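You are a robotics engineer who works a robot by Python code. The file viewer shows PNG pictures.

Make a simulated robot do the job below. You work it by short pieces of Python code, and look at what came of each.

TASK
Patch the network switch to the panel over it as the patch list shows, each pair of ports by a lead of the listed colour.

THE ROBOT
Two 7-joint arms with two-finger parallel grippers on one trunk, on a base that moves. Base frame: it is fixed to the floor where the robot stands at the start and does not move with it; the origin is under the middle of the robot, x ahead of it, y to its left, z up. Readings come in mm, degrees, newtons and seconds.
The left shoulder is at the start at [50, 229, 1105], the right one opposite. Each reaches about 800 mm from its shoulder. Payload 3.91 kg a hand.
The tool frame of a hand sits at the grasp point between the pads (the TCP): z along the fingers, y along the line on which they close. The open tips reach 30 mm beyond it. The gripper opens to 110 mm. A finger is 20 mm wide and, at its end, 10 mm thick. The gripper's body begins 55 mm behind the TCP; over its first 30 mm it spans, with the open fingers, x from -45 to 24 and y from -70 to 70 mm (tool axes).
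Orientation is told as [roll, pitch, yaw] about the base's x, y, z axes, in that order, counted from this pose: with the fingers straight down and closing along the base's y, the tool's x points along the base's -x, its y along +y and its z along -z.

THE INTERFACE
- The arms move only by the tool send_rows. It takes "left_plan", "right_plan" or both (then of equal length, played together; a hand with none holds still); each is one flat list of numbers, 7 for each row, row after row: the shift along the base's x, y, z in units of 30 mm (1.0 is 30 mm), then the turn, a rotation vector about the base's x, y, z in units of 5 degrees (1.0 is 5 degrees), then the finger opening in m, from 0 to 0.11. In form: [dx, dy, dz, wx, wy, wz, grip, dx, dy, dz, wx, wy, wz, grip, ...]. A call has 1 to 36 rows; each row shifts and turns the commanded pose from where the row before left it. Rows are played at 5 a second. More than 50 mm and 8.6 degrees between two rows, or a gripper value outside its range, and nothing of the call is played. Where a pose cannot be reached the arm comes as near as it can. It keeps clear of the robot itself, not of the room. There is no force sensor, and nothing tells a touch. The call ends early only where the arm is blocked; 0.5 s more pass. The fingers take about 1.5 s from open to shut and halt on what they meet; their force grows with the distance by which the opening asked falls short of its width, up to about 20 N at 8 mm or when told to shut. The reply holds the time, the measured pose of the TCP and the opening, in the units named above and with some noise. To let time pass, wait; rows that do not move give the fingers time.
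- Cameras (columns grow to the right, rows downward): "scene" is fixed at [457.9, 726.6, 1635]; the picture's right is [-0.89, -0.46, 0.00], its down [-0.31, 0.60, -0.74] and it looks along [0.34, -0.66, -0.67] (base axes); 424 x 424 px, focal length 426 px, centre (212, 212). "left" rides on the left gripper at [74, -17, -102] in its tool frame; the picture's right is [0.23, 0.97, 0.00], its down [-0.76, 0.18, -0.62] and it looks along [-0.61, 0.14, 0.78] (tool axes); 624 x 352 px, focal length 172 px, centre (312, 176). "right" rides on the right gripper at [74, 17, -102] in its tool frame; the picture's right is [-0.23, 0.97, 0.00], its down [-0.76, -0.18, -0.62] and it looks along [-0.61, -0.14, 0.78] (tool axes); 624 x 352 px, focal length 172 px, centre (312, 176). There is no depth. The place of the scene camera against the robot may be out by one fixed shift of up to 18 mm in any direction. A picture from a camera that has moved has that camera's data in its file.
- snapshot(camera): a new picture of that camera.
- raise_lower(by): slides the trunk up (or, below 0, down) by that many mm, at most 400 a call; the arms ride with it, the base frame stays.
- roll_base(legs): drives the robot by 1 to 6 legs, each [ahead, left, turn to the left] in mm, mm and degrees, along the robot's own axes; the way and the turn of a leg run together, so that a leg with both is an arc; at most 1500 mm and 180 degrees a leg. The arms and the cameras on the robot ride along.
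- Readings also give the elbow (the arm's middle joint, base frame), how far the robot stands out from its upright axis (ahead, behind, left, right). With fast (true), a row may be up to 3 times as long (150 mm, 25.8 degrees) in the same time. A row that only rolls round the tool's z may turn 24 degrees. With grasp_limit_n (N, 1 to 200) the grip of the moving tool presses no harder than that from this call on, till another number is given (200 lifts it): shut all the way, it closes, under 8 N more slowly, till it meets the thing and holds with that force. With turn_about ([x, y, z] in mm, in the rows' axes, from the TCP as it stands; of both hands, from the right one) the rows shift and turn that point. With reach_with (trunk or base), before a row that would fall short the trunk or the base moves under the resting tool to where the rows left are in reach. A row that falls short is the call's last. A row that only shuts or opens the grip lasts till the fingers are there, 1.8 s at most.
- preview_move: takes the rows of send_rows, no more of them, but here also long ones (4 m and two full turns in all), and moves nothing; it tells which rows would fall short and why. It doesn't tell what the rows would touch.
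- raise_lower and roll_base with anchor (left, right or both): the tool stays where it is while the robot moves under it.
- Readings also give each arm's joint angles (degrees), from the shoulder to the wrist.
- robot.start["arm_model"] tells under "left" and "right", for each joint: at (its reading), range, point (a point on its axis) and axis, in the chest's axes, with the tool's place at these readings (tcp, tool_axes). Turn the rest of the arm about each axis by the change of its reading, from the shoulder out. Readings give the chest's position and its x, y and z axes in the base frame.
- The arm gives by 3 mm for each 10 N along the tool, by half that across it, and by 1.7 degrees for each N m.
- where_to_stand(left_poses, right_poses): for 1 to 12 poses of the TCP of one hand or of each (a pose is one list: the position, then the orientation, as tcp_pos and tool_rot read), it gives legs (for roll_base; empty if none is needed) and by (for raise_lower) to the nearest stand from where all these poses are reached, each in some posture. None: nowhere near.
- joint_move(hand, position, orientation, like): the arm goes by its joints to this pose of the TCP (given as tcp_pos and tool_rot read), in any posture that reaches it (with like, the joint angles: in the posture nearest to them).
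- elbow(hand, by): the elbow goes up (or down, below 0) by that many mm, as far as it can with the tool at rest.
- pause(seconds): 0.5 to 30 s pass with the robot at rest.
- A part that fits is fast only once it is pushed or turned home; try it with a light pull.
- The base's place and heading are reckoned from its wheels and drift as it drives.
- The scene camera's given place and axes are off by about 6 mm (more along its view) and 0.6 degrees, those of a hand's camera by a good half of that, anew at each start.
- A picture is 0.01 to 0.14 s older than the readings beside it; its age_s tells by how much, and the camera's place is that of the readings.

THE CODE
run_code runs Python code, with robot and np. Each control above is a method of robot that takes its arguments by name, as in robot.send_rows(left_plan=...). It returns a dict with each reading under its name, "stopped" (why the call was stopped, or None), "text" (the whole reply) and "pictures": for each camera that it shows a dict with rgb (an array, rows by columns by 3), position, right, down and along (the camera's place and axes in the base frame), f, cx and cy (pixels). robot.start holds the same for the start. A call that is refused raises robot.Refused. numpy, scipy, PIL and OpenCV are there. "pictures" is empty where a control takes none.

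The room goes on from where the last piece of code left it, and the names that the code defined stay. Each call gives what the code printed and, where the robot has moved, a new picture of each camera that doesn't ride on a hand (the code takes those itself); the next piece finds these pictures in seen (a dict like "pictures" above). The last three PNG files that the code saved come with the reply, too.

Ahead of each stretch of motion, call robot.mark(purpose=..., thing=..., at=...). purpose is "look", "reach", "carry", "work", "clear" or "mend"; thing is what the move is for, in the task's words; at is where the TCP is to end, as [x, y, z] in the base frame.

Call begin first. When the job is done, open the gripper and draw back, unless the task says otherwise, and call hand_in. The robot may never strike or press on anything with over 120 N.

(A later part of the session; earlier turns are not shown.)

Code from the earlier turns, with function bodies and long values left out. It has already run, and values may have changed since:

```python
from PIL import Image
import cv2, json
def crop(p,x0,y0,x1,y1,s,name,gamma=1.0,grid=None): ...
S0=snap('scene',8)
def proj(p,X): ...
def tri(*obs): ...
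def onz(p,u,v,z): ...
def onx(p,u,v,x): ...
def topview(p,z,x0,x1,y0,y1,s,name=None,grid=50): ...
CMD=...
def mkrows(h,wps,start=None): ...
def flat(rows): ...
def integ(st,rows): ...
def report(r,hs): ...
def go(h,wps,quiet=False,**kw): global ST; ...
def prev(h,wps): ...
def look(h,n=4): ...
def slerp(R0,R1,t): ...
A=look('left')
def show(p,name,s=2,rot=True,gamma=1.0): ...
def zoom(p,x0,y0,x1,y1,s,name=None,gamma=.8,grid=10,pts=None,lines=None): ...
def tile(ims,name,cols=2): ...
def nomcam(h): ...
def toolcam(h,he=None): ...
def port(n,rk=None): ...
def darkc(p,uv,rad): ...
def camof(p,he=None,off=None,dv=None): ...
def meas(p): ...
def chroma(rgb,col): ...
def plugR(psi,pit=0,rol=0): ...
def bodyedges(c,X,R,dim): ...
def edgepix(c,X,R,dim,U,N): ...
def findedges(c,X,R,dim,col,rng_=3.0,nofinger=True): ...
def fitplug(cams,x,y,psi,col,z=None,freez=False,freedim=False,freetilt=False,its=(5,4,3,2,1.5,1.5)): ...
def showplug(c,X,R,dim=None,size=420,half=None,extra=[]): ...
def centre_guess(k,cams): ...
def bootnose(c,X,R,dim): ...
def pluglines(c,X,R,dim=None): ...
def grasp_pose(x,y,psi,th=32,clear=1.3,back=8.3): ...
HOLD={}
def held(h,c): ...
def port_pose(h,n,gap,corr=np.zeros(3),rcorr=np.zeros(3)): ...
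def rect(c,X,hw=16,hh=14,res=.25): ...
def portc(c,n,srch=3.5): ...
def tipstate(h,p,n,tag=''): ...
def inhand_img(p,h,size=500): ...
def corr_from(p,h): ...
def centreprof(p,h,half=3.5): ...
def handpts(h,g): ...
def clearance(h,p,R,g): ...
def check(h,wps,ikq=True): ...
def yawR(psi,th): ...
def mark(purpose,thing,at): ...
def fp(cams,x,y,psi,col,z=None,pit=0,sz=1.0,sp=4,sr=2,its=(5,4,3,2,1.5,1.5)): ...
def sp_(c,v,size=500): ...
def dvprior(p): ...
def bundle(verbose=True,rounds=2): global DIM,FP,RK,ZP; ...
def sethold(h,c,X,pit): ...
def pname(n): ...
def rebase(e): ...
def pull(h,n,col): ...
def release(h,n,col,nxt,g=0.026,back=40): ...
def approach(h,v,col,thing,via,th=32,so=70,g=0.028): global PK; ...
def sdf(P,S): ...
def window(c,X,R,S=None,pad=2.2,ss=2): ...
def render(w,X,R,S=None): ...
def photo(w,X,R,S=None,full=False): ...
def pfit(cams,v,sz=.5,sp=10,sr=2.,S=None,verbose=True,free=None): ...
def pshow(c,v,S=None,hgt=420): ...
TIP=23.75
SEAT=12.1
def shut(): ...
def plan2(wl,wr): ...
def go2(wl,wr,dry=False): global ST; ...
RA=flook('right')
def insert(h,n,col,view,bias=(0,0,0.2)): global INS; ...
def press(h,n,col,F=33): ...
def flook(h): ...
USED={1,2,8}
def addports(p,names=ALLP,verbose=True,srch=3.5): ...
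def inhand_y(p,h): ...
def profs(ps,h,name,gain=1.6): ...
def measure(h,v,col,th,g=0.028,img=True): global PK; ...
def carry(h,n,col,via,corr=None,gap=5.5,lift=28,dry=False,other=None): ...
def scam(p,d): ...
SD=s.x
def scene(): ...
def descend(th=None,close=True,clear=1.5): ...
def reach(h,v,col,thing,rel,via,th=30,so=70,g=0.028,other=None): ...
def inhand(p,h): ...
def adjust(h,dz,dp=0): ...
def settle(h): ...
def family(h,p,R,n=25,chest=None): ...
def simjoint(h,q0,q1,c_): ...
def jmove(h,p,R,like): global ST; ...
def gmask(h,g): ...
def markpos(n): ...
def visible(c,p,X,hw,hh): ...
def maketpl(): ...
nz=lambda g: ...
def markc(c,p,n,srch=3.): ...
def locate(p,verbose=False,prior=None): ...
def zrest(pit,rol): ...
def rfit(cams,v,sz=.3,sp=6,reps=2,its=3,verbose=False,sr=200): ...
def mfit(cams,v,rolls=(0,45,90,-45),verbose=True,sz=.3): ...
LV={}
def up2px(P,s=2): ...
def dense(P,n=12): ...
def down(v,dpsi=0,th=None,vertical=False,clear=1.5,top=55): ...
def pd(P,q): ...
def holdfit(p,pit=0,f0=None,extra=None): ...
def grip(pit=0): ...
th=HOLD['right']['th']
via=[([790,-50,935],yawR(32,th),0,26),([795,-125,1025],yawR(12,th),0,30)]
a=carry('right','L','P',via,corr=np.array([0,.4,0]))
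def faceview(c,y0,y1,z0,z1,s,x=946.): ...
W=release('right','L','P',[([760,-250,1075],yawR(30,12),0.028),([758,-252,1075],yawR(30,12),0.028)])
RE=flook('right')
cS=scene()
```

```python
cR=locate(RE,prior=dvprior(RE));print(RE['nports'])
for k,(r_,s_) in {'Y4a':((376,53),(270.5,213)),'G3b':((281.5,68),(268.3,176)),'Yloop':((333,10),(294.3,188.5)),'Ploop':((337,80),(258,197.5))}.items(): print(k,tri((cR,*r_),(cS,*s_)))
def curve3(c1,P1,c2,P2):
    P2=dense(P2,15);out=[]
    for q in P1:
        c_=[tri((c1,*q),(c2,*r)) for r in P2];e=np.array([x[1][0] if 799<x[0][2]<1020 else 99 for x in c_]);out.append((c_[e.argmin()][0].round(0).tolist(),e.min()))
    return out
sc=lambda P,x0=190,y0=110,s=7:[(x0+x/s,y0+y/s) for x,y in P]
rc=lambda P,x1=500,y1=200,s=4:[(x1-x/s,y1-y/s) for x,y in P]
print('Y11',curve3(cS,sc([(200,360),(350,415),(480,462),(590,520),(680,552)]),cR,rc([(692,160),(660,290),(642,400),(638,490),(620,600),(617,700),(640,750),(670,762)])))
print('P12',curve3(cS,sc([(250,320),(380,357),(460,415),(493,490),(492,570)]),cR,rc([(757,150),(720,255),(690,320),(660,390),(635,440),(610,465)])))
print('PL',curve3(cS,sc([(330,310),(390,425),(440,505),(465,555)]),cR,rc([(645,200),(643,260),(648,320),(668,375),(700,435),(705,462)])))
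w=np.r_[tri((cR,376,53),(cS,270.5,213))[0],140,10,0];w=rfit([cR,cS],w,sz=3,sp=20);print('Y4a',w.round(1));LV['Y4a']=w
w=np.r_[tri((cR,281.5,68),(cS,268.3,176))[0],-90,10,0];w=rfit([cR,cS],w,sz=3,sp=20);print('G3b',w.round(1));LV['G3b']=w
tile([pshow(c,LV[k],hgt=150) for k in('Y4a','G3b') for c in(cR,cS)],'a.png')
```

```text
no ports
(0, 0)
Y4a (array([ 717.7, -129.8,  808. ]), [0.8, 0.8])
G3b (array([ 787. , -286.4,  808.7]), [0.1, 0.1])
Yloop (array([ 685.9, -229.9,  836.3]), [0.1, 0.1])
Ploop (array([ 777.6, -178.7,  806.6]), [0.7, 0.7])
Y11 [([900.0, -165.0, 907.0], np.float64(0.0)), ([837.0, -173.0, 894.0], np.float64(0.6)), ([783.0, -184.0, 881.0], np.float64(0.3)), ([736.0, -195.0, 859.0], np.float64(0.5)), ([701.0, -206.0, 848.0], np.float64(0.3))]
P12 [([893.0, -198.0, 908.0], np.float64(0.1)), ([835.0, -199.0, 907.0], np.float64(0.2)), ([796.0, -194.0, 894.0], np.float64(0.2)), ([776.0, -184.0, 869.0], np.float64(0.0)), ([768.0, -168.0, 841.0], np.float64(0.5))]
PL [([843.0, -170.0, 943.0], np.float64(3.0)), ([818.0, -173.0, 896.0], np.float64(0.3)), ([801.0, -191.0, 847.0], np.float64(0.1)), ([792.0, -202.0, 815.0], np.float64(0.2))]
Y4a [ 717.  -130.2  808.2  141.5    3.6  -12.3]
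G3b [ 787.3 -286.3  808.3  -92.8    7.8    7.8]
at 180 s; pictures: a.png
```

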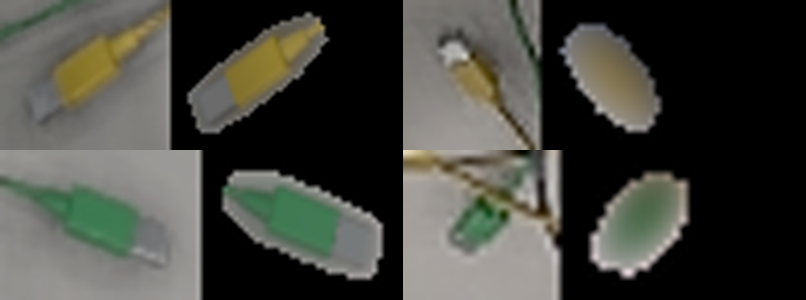

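```python
def reach(h,v,col,thing,rel,via,th=30,so=70,g=0.028,other=None,dpsi=0,vertical=False):
    pg,Rg=grasp_pose(v[0],v[1],v[3]+dpsi,th=th);u=np.array([0,0,1.]) if vertical else -Rg[:,2]
    W=via+[(pg+u*(so+8),Rg,g),(pg+u*so,Rg,g,4.1)]
    W0=release(h,0,col,[]) if rel else []
    if other: rl,rr=plan2(*((W0+W+[(pg,Rg,g)],other) if h=='left' else (other,W0+W+[(pg,Rg,g)])));t=robot.preview_move(left_plan=flat(rl[:36]),right_plan=flat(rr[:36]))['text']
    else: t=robot.preview_move(**{h+'_plan':flat(mkrows(h,W0+W+[(pg,Rg,g)])[0][:36])})['text']
    st=CMD[h];cl=[]
    for r in mkrows(h,W0+W+[(pg,Rg,g)])[0]: st=integ(st,[r]);cl.append(clearance(h,*st))
    cl=np.min(cl[len(W0):],0);print(t,cl.round(0))
    if 'every row' not in t or cl[1]<12 or cl[4]<20: return
    if rel: mark('clear',rel,W0[-1][0]);go(h,W0,quiet=True)
    mark('reach',thing,pg)
    r=go2(*((W,other) if h=='left' else (other,W))) if other else go(h,W)
    w=measure(h,v,col,th,g);c=camof(PK['pre']);w[4]=max(w[4],v[4] if len(v)>4 else 0);w=mfit([c],w,rolls=(0,40,90,-40),sz=.15);PK['v']=w;pshow(c,w,hgt=230).save('a.png');return w
v=reach('right',LV['G3b'],'G','green lead of switch port 9, plug for panel port H',None,[([755,-262,1000],yawR(-45,18),0.028)],th=22,dpsi=20,so=75)
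```

```text
every row is in reach [ 90.  90.   2.  75. 140.]
right t 184.0 tcp [ 773.6 -248.6  903.3] rot [-0.1, -22.0, -72.8] err [-1.7 -1.   0.3] [-0.   0.1 -0. ] w 28.2 q [90.7, 54.1, -95.5, 122.0, 73.8, -102.6, 139.8] elb [622.0, -448.5, 1102.0] chest [375.0, 18.2, 1104.0]  
plug [ 786.5 -286.8  806.9  -91.3    3.1    1.1] n 34 rms 0.33
[ 786.5 -286.7  807.4  -93.8    5.4    1.8] | roll,score: [(2, 0.78), (10, 0.86), (90, 1.01), (-41, 1.11)]
at 184 s; pictures: scene, b.png, a.png
```

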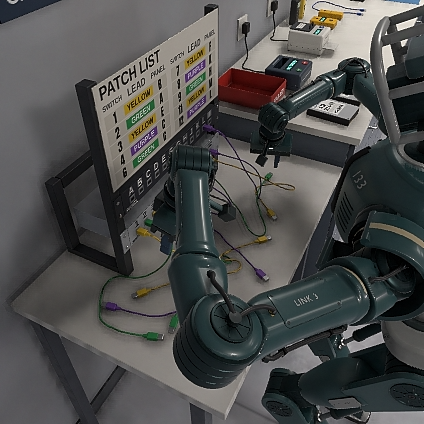

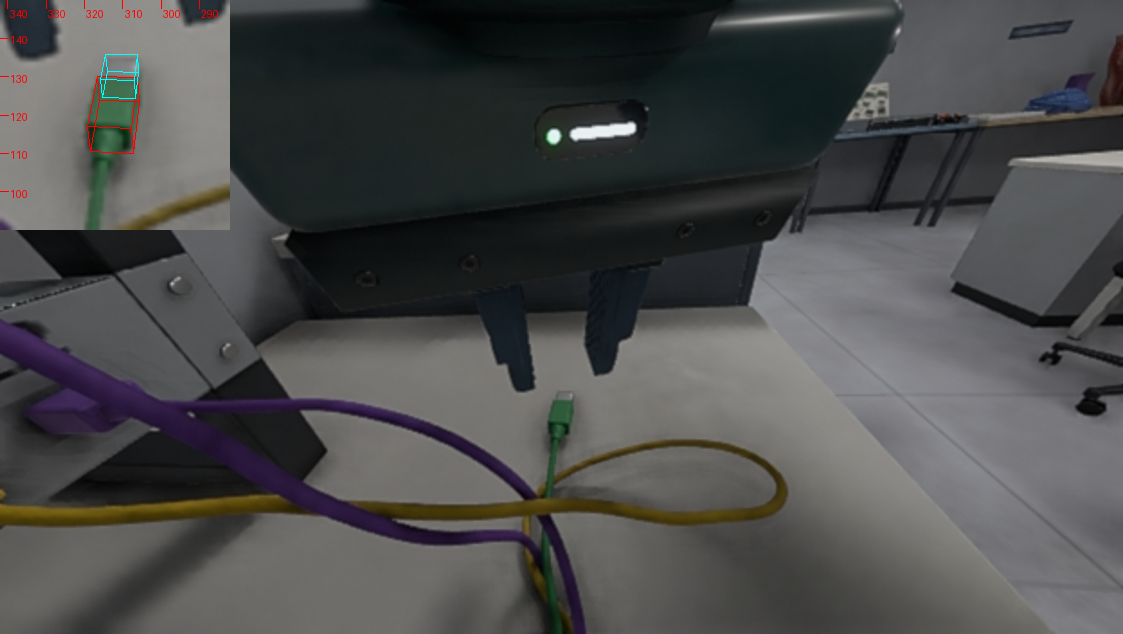

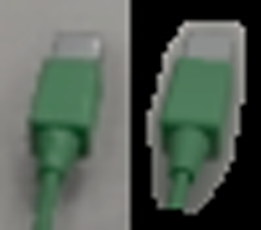

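```python
c=camof(PK['pre']);print([onz(c,*q,804).round(0) for q in up2px([(560,480),(600,458),(650,445),(700,441)],1.8)])
a=down(v,dpsi=18,th=23)
```

```text
[array([ 784., -243.,  804.]), array([ 760., -257.,  804.]), array([ 729., -267.,  804.]), array([ 698., -271.,  804.])]
[ 91.  91.   2.  75. 144.]
right t 185.2 tcp [ 782.2 -274.8  835.4] rot [0.1, -23.0, -75.6] err [-1.5 -0.7  1.8] [ 0.  -0.1  0.2] w 28.2 q [82.9, 55.5, -99.6, 117.3, 64.2, -95.8, 139.7] elb [616.1, -455.1, 1075.0] chest [375.0, 18.2, 1104.0]
at 185 s; pictures: scene, a.png
```

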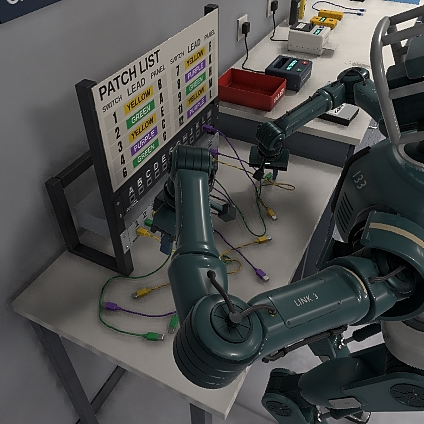

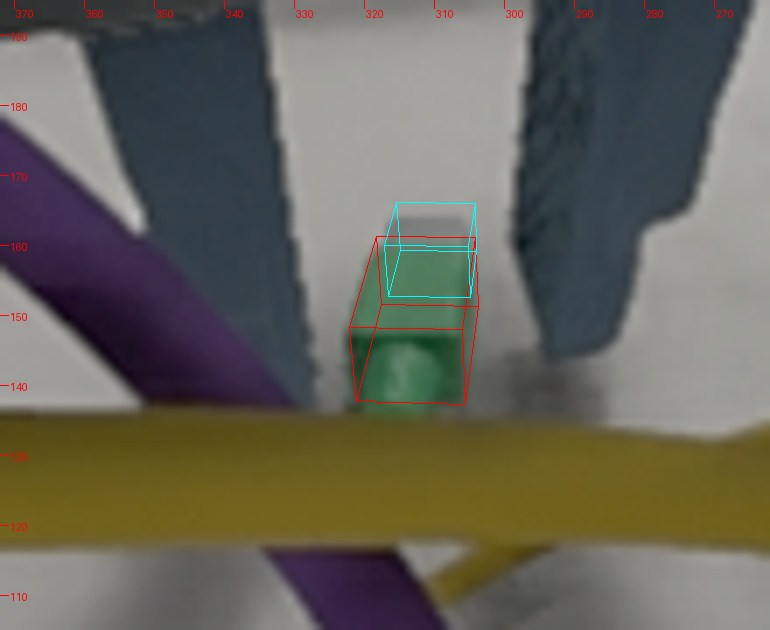

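```python
_window=window
def window(c,X,R,S=None,pad=2.2,ss=2):
    w=_window(c,X,R,S,pad,ss);im=w['img'];col=PK['col'];s=im.sum(2)/3+10;bad=np.zeros(im.shape[:2],bool)
    if col!='Y': bad|=(chroma(im,'Y')/s>.2)&(im[...,0]>im[...,1])
    if col!='P': bad|=(chroma(im,'P')/s>.15)
    if col!='G': bad|=(chroma(im,'G')/s>.2)&(im[...,1]>im[...,0]+8)
    w['m']=w['m']&(cv2.dilate(bad.astype(np.uint8),np.ones((3,3)))==0);return w
ok=grip(5)
if ok:
    th=HOLD['right']['th']
    via=[([750,-305,885],yawR(-76,th),0,22),([685,-315,900],yawR(-72,th),0,24),([685,-235,985],yawR(-50,th),0,28),([785,-105,1045],yawR(-10,th),0,30)]
    a=carry('right','H','G',via,corr=np.array([0,.7,0]),lift=34)
    if a is not None: ok=settle('right');tipstate('right',a,'H')
```

```text
width 14.0
holdfit [14.    3.21  0.4 ] from 13.2
hold [-1.97  0.38 31.48] th 26.2
right hand would fall short: row 11, 12, 13 (row 11: joint 4 at its end (1 is at the shoulder); short by 18.0 mm and 3.0 degrees; another posture of the arm reaches the last pose; with reach_with the robot looks for a place from which the rows are in reach) [ 23.  29.  13.  86. 104.]
at 186 s; pictures: scene, a.png
```

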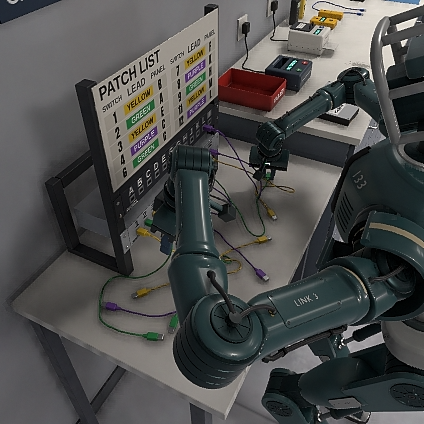

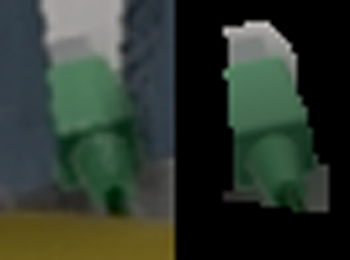

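```python
via=[([760,-312,885],yawR(-76,th),0,22),([710,-330,900],yawR(-72,th),0,24),([735,-245,985],yawR(-50,th),0,28),([800,-110,1045],yawR(-10,th),0,30)]
a=carry('right','H','G',via,corr=np.array([0,.7,0]),lift=34)
if a is not None: ok=settle('right');tipstate('right',a,'H')
```

```text
every row is in reach [23. 29. 13. 86. 89.]
right t 191.9 tcp [ 901.6  -63.3 1036.4] rot [0.2, -26.1, 0.1] err [ 0.9 -0.5  0.1] [0.2 0.1 0.3] w 13.9 q [102.6, 28.0, -87.5, 97.9, 77.8, -87.7, 69.8] elb [702.1, -337.0, 1169.4] chest [374.7, 19.9, 1106.4]  
pre tip-port [-5.69 -0.07  0.67] ang [0.15 0.19 0.16] dv [-0.1   0.36  0.8   0.15  0.19  0.3 ] n (11, 14, 25) rms 0.17
in hand: shut [-0.   -0.23  0.71] port [ 0.24 -1.81  0.17]
 tip-port [-5.69 -0.07  1.08] ang [ 0.15 -0.52  0.16] dv [-0.1   0.36  0.8   0.15  0.19  0.3 ] n (11, 14, 25) rms 0.17
at 192 s; pictures: scene, b.png, c.png
```

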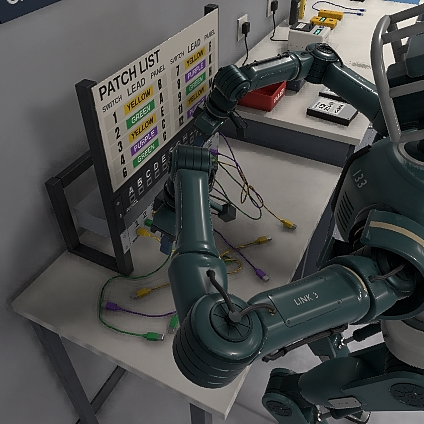

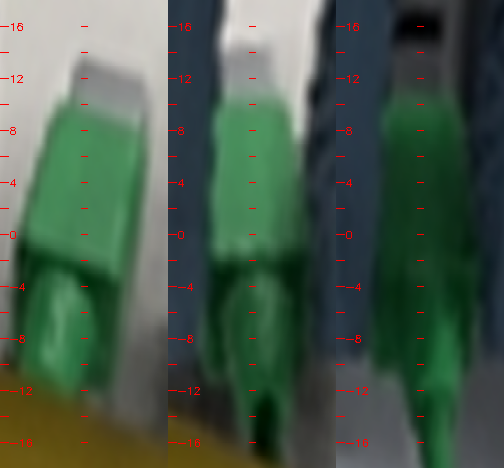

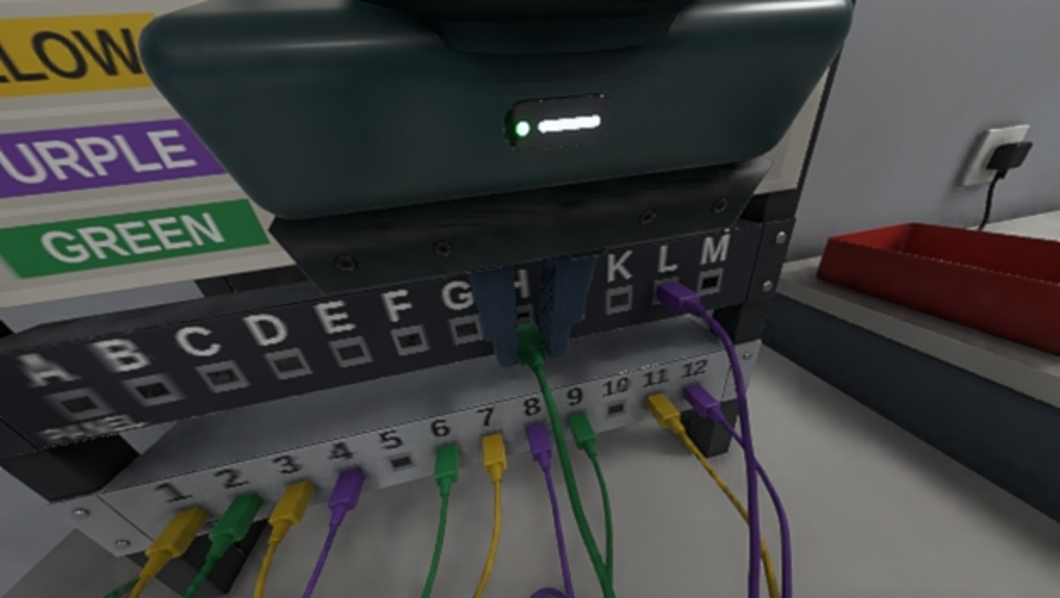

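```python
print(tri((camof(A),*up2px([(1131,245)])[0]),(camof(a),*up2px([(798,190)],1.7)[0]),(camof(RA),*up2px([(285,253)])[0])))
pp,Rp=port_pose('right','H',-SEAT-1);cl=clearance('right',pp,Rp,.014);print(cl)
Xb=tri((camof(A),*up2px([(1131,245)])[0]),(camof(a),*up2px([(798,190)],1.7)[0]),(camof(RA),*up2px([(285,253)])[0]))[0]
if Xb[0]-946+cl[1]>3:
    ok=insert('right','H','G',a,bias=(0,0,0.2))
    profs(INS['views'],'right','a.png')
    cS=scene();crop(cS,190,110,330,290,6,'b.png',gamma=.8,grid=10);
```

```text
(array([ 945.3, -250.3, 1065.1]), [0.9, 1.4, 0.5])
(np.float64(4.3552861377655745), np.float64(9.28622131411987), np.float64(204.99318615506922), np.float64(275.65767360314385), np.float64(343.04318079699203))
fed tip-port [ 3.79 -0.05  0.98] ang [-0.18 -0.21 -0.03] dv [-3.01  0.47  1.85 -0.18 -0.21  0.11] n (11, 14, 25) rms 0.17
home tip-port [10.72  0.05  0.94] ang [-0.26  0.53  0.08] dv [-7.19  0.59  2.8  -0.26  0.53  0.22] n (10, 15, 25) rms 0.2
force about 41 N
pull tip-port [10.62  0.    1.06] ang [-0.14 -0.1   0.01] dv [ 1.16  0.52  0.51 -0.14 -0.1   0.14] n (10, 15, 24) rms 0.18
HOLDS 0.09 t 195.6 w 13.9
at 196 s; pictures: scene, a.png, b.png
```

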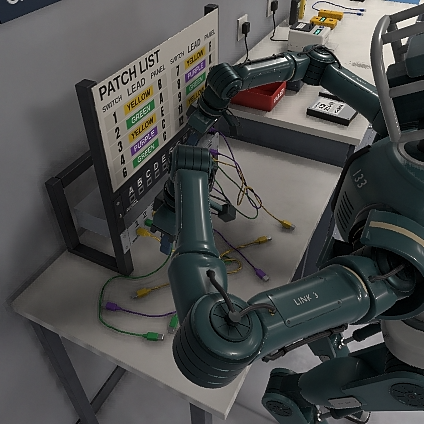

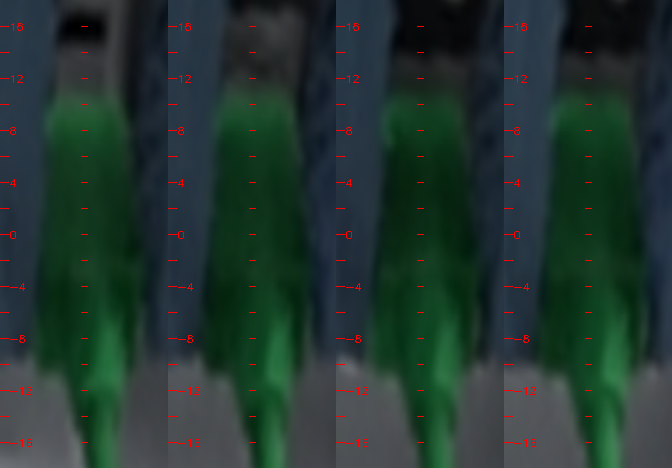

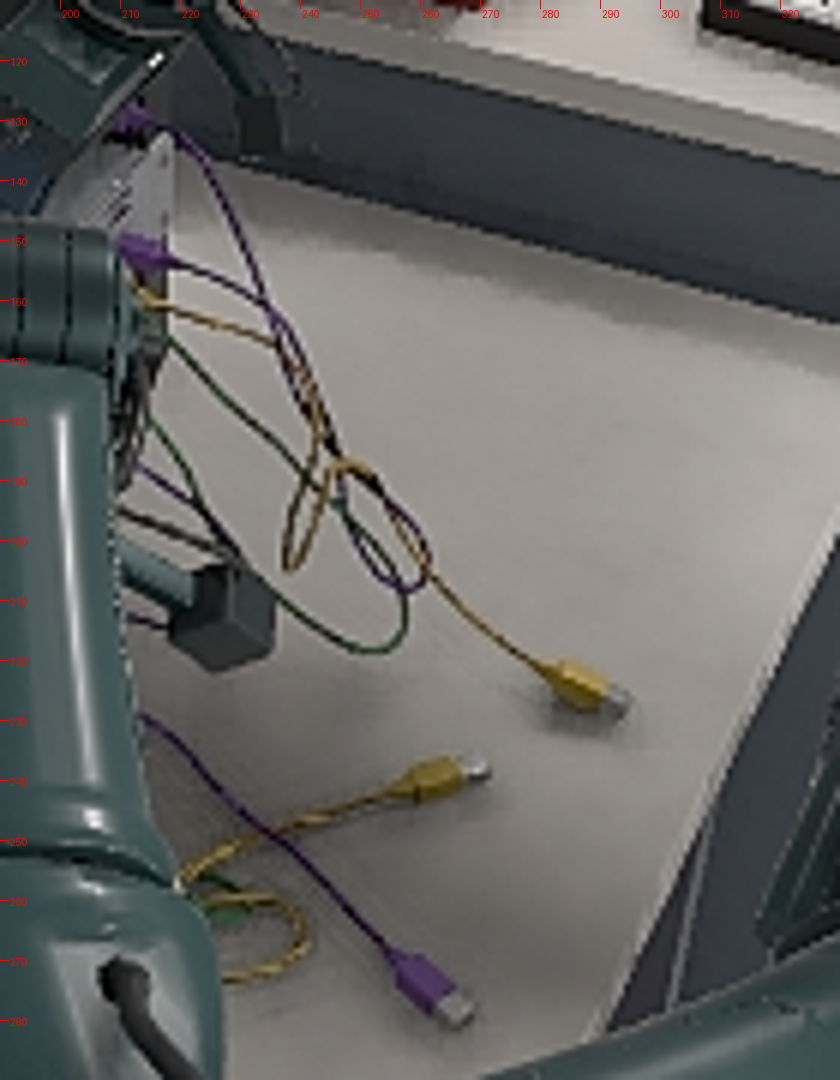

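```python
USED.add('H')
def sguess(c,body,nose,z=807.5):
    X=onz(c,*body,z);N=onz(c,*nose,z);d=N-X;v=np.r_[X,np.degrees(np.arctan2(d[1],d[0])),2,0];print(v.round(1));return v
v=sguess(cS,(286.3,224.3),(293,227.2))
v[3]%=360
v=reach('right',v,'Y','yellow lead of switch port 11, plug for panel port M','green plug in panel port H',[([765,-110,1075],yawR(45,22),0.028),([705,-135,985],yawR(115,22),0.028)],th=24,dpsi=-20,so=75)
```

```text
[ 662.9 -106.7  807.5  172.5    2.     0. ]
every row is in reach [ 24.  28.   2.  74. 206.]
right t 201.8 tcp [ 699.7 -126.7  903.3] rot [0.1, -23.9, 152.5] err [-1.9  0.2  1.4] [-0.1 -0.   0. ] w 27.8 q [74.7, 48.8, -77.8, 118.0, 105.2, -92.7, -83.2] elb [634.8, -430.6, 1053.3] chest [374.6, 19.0, 1106.7]  
plug [ 659.7 -104.1  808.5  187.2    9.1   -2.6] n 33 rms 0.21
[ 662.1 -105.9  811.5  185.3   14.5  -16.4] | roll,score: [(-16, 1.03), (-13, 1.03), (77, 1.36), (34, 1.42)]
at 202 s; pictures: scene, b.png, a.png
```

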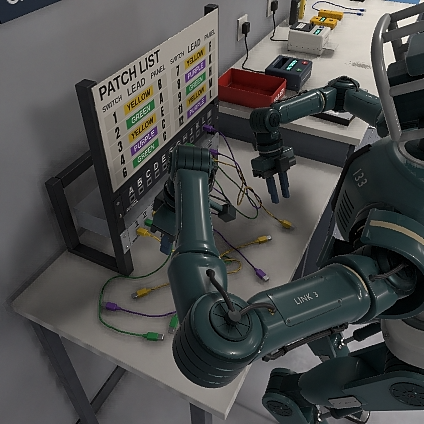

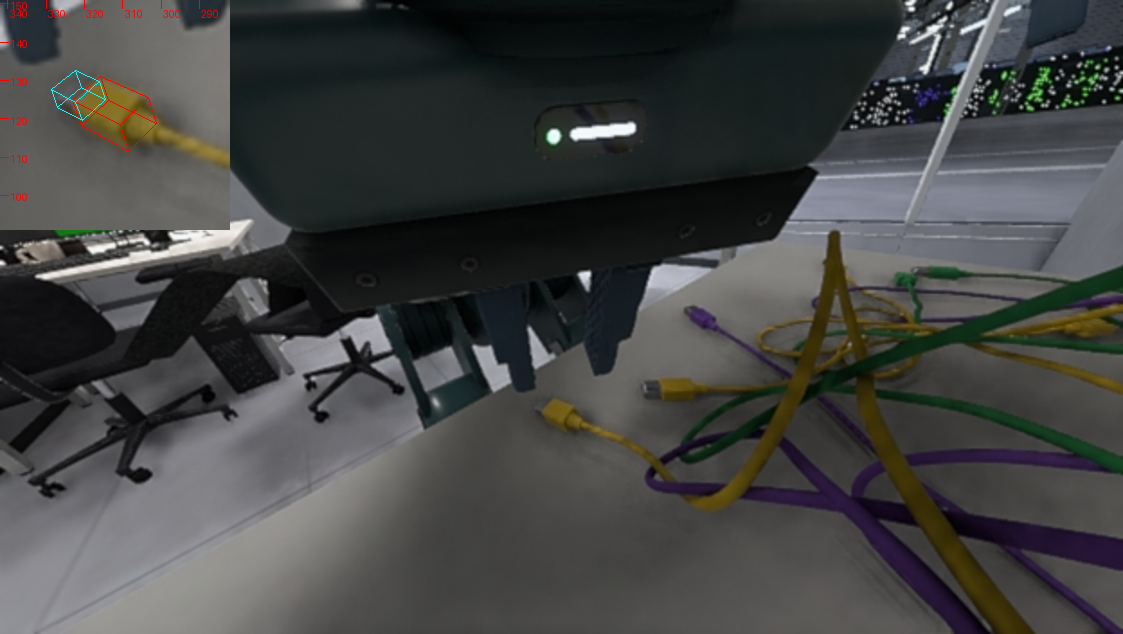

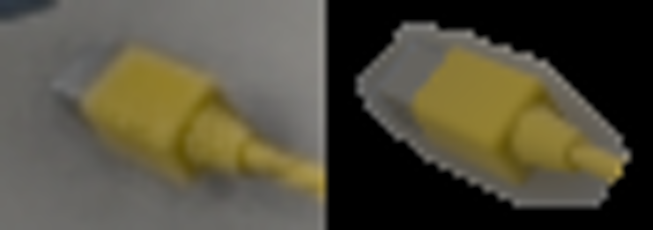

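```python
a=down(v,dpsi=-17,th=18,vertical=True,top=45,clear=0.8)
```

```text
[126. 126.   4.  80. 249.]
right t 203.7 tcp [ 671.5 -108.7  836.1] rot [0.2, -17.8, 168.0] err [-1.6 -0.2  1. ] [-0.2 -0.2 -0.3] w 27.8 q [70.0, 43.8, -86.0, 122.4, 90.5, -89.5, -90.2] elb [647.1, -409.8, 1026.7] chest [374.5, 18.5, 1106.4]
at 204 s; pictures: scene, a.png
```

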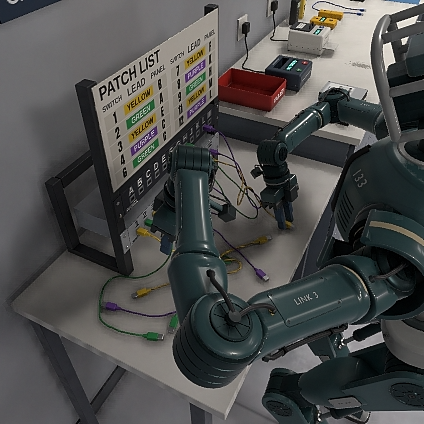

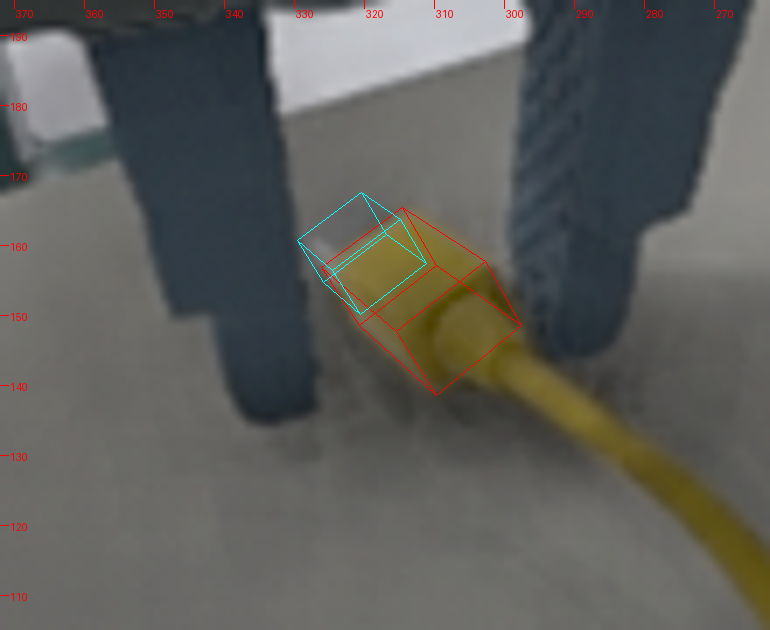

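```python
ok=grip(14)
if ok:
    th=HOLD['right']['th']
    via=[([675,-160,915],yawR(130,th),0,26),([725,-205,1005],yawR(65,th),0,28),([815,-200,1050],yawR(10,th),0,30)]
    a=carry('right','M','Y',via,corr=np.array([0,.7,0.3]),lift=28)
    if a is not None: ok=settle('right');tipstate('right',a,'M')
```

```text
width 14.2
holdfit [ 9.74 16.84  0.35] from 10.3
hold [-1.87  0.34 26.27] th 34.7
every row is in reach [ 21.  41.  18.  94. 126.]
right t 210.7 tcp [ 899.6 -200.  1030. ] rot [0.0, -34.6, -0.1] err [ 0.  -1.3  0.9] [0.  0.1 0. ] w 14.2 q [89.5, 51.7, -73.7, 111.7, 65.9, -86.7, 57.7] elb [633.8, -443.6, 1108.8] chest [375.9, 18.6, 1102.4]  
pre tip-port [-5.74 -0.75  0.15] ang [ 0.03 -0.   -0.16] dv [-0.24 -0.04  0.45  0.03 -0.   -0.03] n (7, 10, 14) rms 0.19
in hand: shut [ 0.04 -0.46  0.63] port [0.62 0.27 0.14]
 tip-port [-5.74 -0.75  0.51] ang [ 0.03 -0.07 -0.16] dv [-0.24 -0.04  0.45  0.03 -0.   -0.03] n (7, 10, 14) rms 0.19
at 211 s; pictures: scene, a.png, b.png, c.png
```

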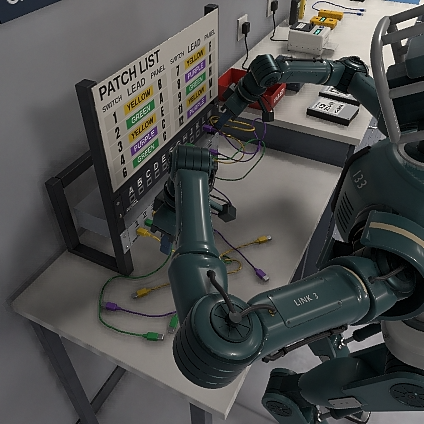

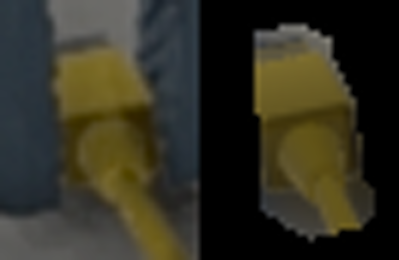

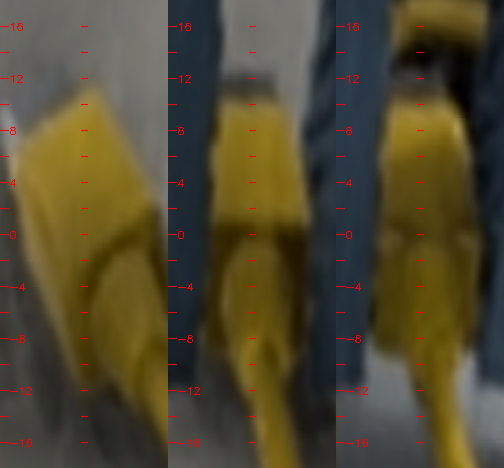

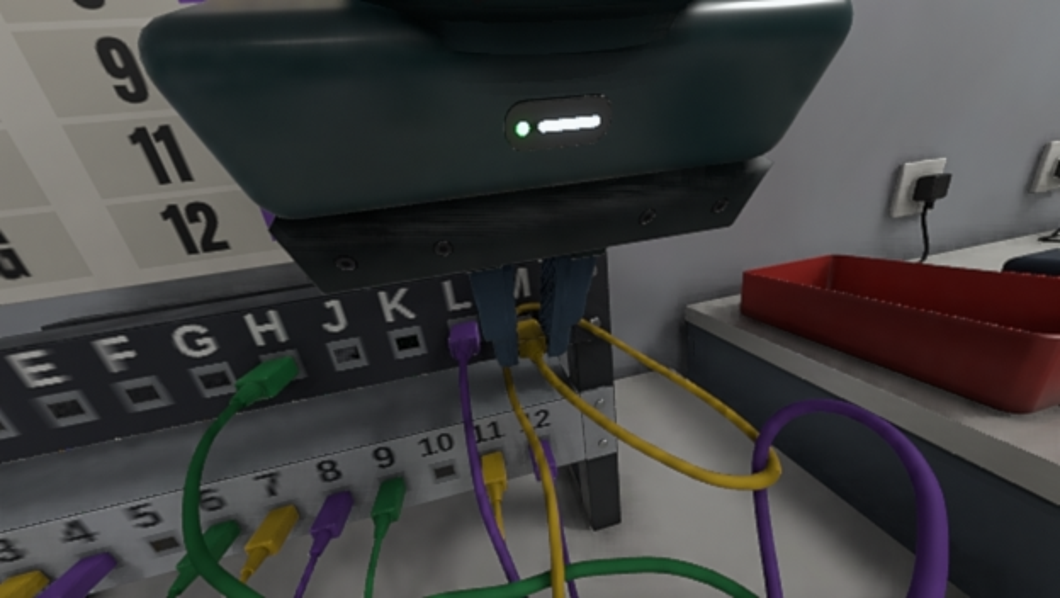

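```python
zoom(a,250,115,365,195,9,'a.png',gamma=.55)
cS=scene();crop(cS,190,100,285,195,10,'b.png',gamma=.7,grid=10)
c=camof(a)
print([onx(c,313,168,x).round(0) for x in(925,930,935,940,945)],port('M').round(0))
```

```text
[array([ 925., -202., 1020.]), array([ 930., -203., 1019.]), array([ 935., -203., 1017.]), array([ 940., -204., 1015.]), array([ 945., -205., 1013.])] [ 945. -198. 1009.]
at 211 s; pictures: a.png, b.png
```

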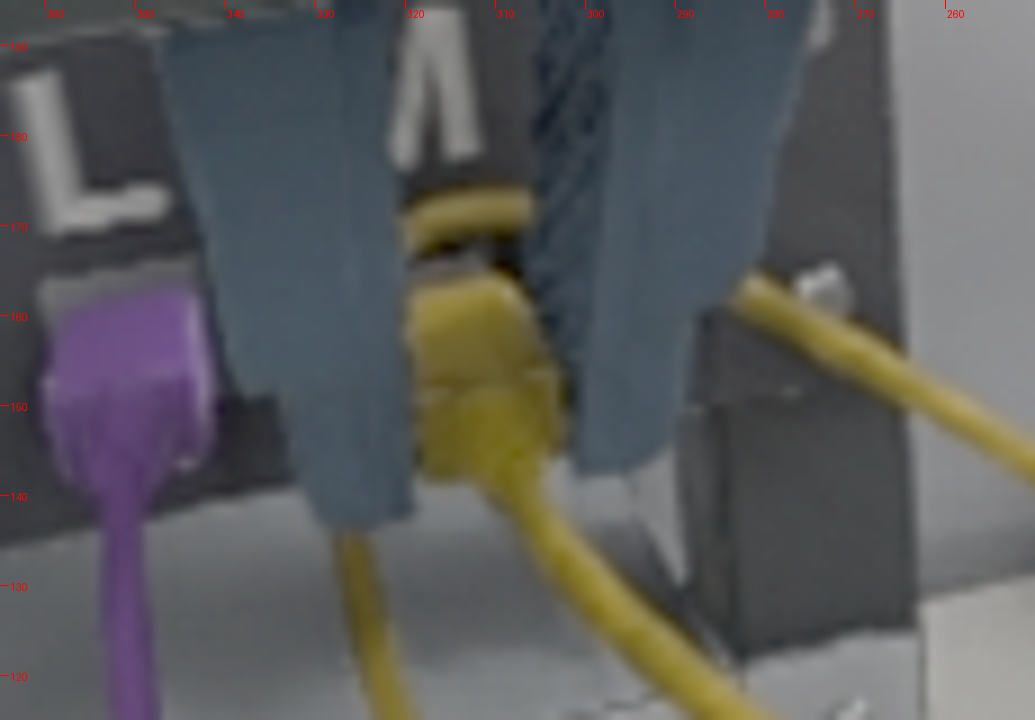

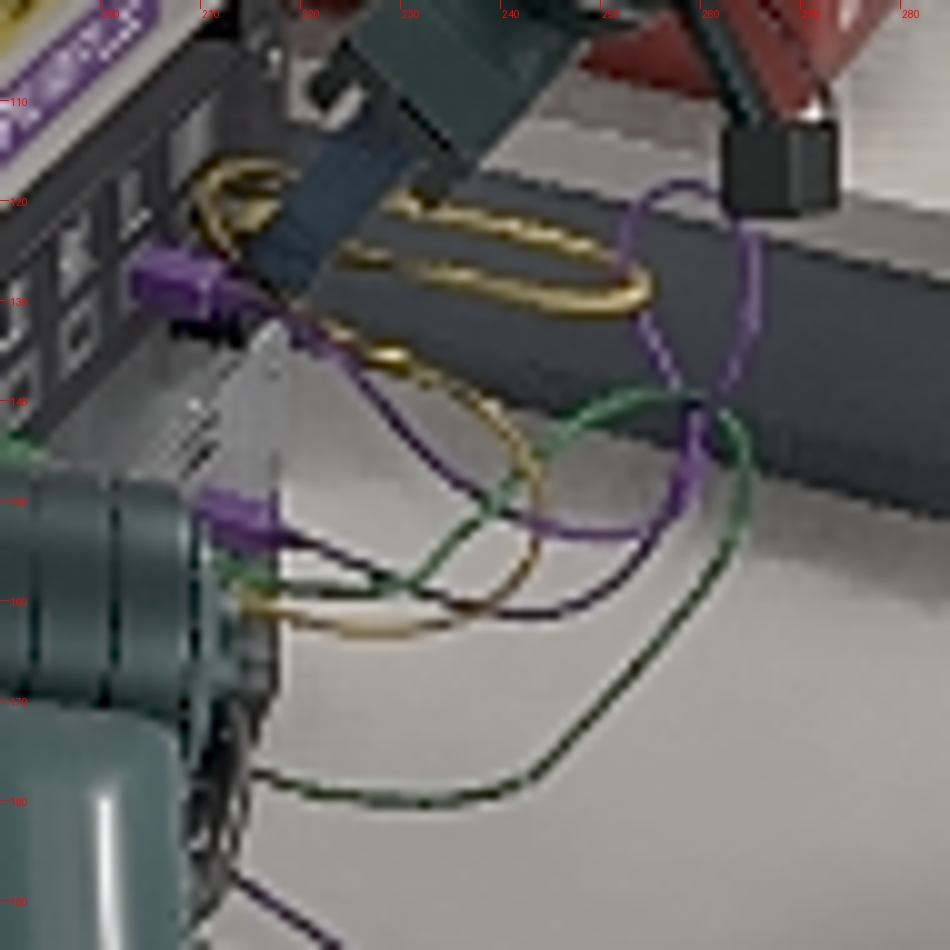

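```python
print(curve3(c,[(306.5,172.3),(313,171.6),(319,169.5)],cS,sc([(300,185),(270,165),(240,163),(215,172),(200,195),(205,220),(225,250),(260,280)],190,100,10)))
print(tri((c,282,163),(cS,*sc([(385,200)],190,100,10)[0])),tri((c,326,135),(cS,*sc([(330,332)],190,100,10)[0])))
X,Rr=held('right',c);print('plug centre',X.round(1),'scene px of nose tip',proj(cS,X+Rr[:,0]*TIP).round(1),'of port M',proj(cS,port('M')).round(1))
L2=flook('left');c2=locate(L2,prior=dvprior(L2));uv=proj(c2,port('M'));print(uv)
```

```text
[([940.0, -211.0, 1018.0], np.float64(0.0)), ([943.0, -205.0, 1018.0], np.float64(0.0)), ([942.0, -198.0, 1017.0], np.float64(0.0))]
(array([ 897.2, -220.8, 1017.7]), [3.9, 3.9]) (array([ 896.8, -181.9,  999.1]), [5.9, 5.9])
plug centre [ 915.8 -199.1 1009.4] scene px of nose tip [211.5 121.3] of port M [209.5 121.1]
[-109.1810471   156.35024639]
at 211 s; pictures: none, as the robot has not moved
```

```python
p0,R0_,_=CMD['right'];PM0=p0.copy()
mark('mend','yellow plug for panel port M, out of its own bight',p0+[-45,0,40])
go('right',[(p0+[-35,0,8],R0_,0,15),(p0+[-45,0,40],R0_,0,15)])
a=look('right');c=locate(a,prior=.7*dvprior(a));zoom(a,200,30,420,200,5,'a.png',gamma=.6,grid=20)
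cS=scene();crop(cS,190,100,285,195,8,'b.png',gamma=.7,grid=10);
```

```text
right t 212.3 tcp [ 853.5 -197.9 1070.1] rot [0.0, -34.7, -0.1] err [-1.1  0.8  1. ] [0. 0. 0.] w 14.2 q [93.4, 54.3, -69.2, 119.1, 71.9, -93.9, 61.0] elb [618.7, -453.2, 1124.3] chest [375.8, 18.6, 1102.4]
at 212 s; pictures: scene, a.png, b.png
```

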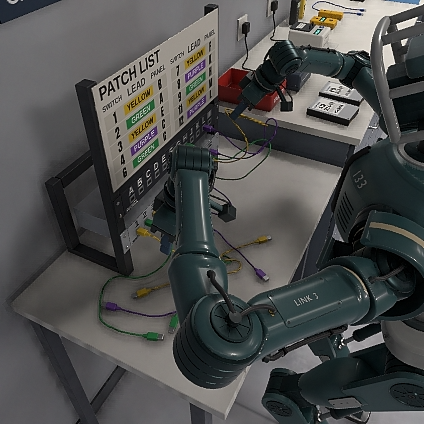

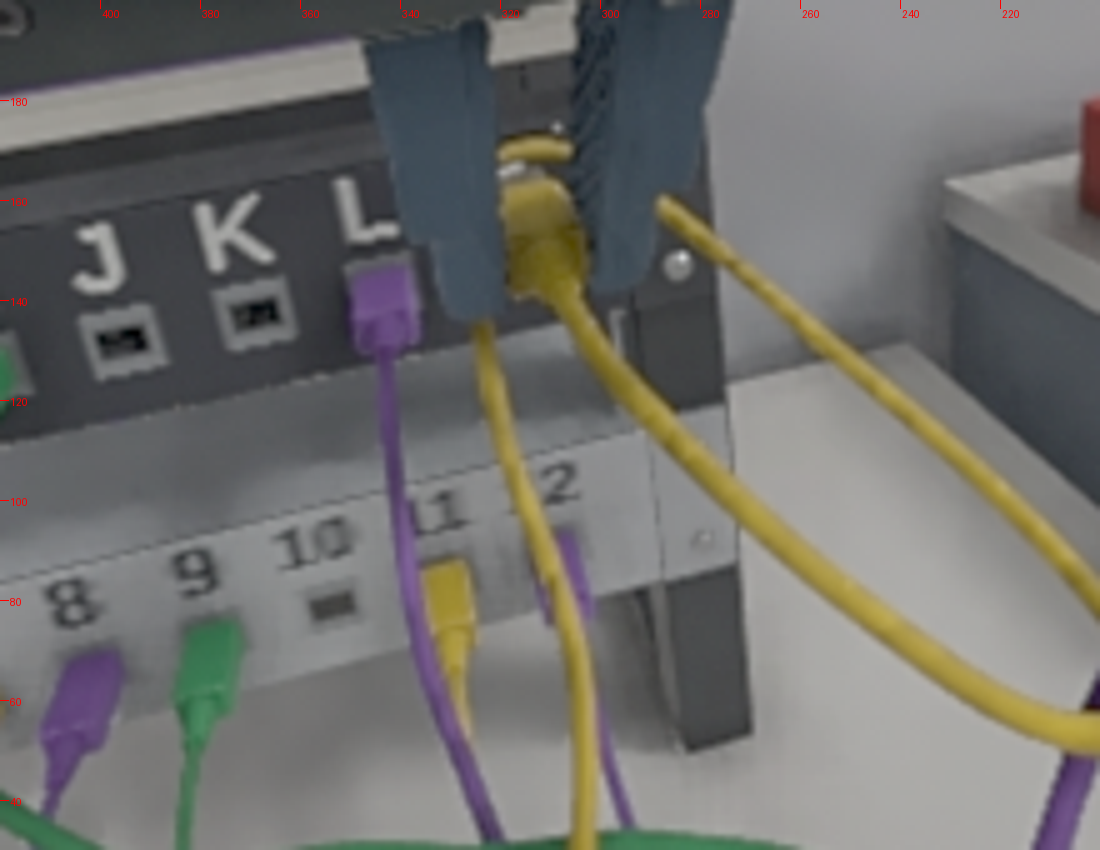

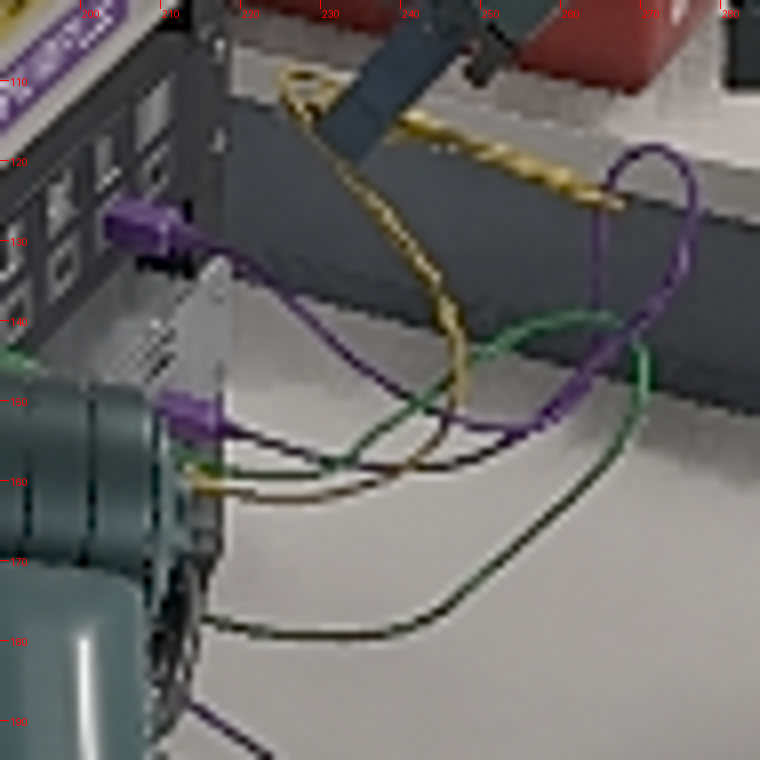

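```python
from PIL import Image
r=robot.snapshot(camera='right'); s=robot.snapshot(camera='scene'); l=robot.snapshot(camera='left')
def big(a,k): 
    return Image.fromarray(a).resize((a.shape[1]*k,a.shape[0]*k),Image.BICUBIC)
big(r['pictures']['right']['rgb'],2).save('a.png')
big(s['pictures']['scene']['rgb'],3).save('b.png')
big(l['pictures']['left']['rgb'],2).save('c.png')
print(r['text'][:1500])
```

```text
taken
at 212 s; pictures: a.png, b.png, c.png
```

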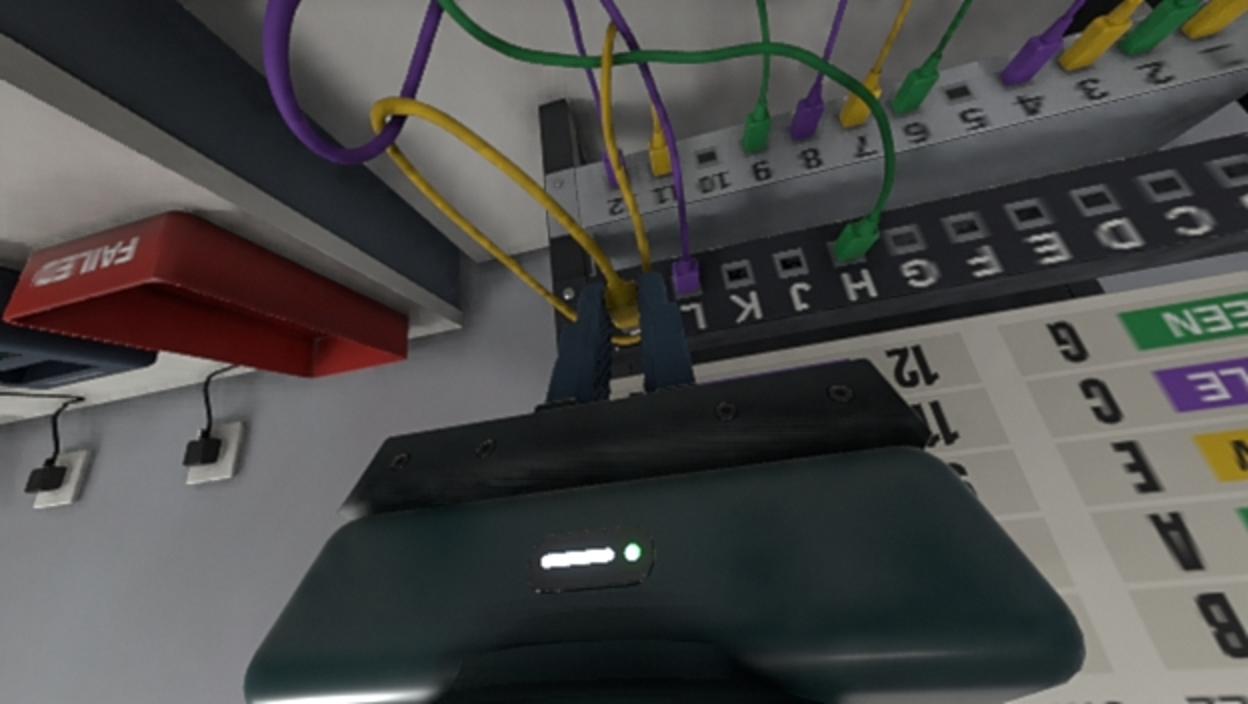

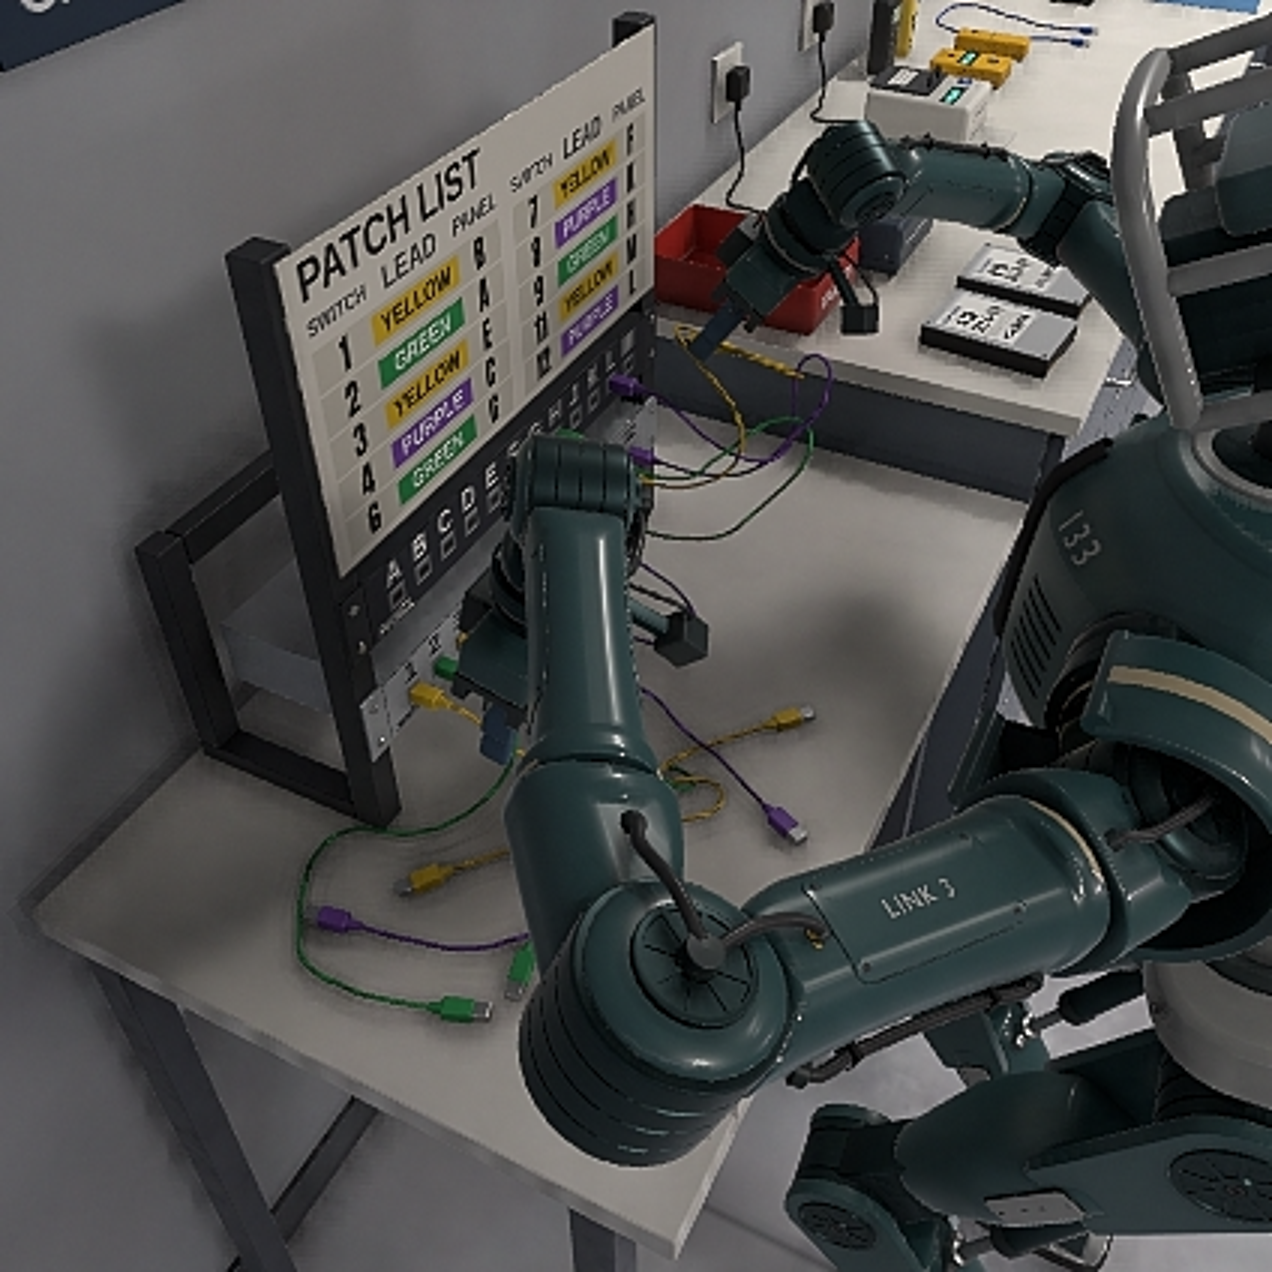

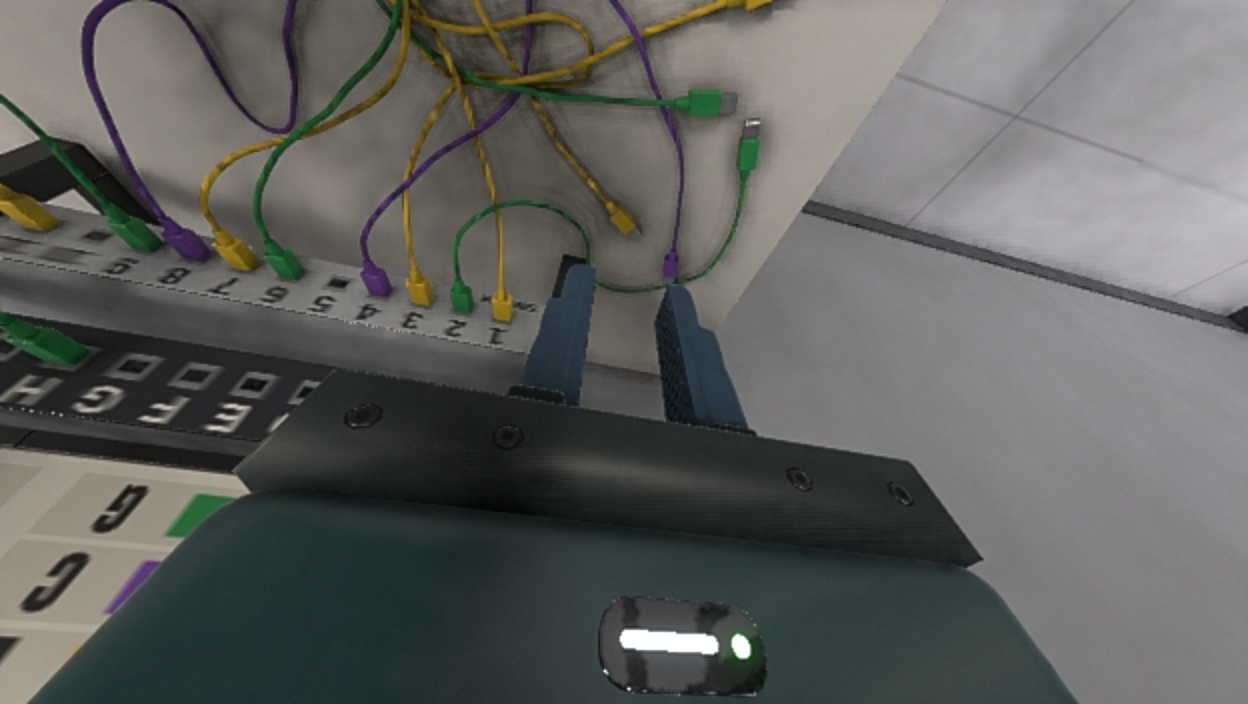

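```python
a=look('right');S=scene()
zoom(a,255,105,375,195,9,'a.png',gamma=.65)
zoom(S,195,85,295,185,10,'b.png',gamma=.7)
print(CMD['right'],HOLD['right'])
```

```text
[array([ 854.57604877, -198.69350513, 1069.12755348]), array([[-0.82187954,  0.00234699,  0.56965648],
       [ 0.00192895,  0.99999725, -0.00133698],
       [-0.56965805, -0.        , -0.82188181]]), 0] {'X': array([-2.06038914, -0.3       , 25.99834111]), 'th': np.float64(34.658915379451756), 'y': np.float64(0.3365532007555042)}
at 212 s; pictures: a.png, b.png
```

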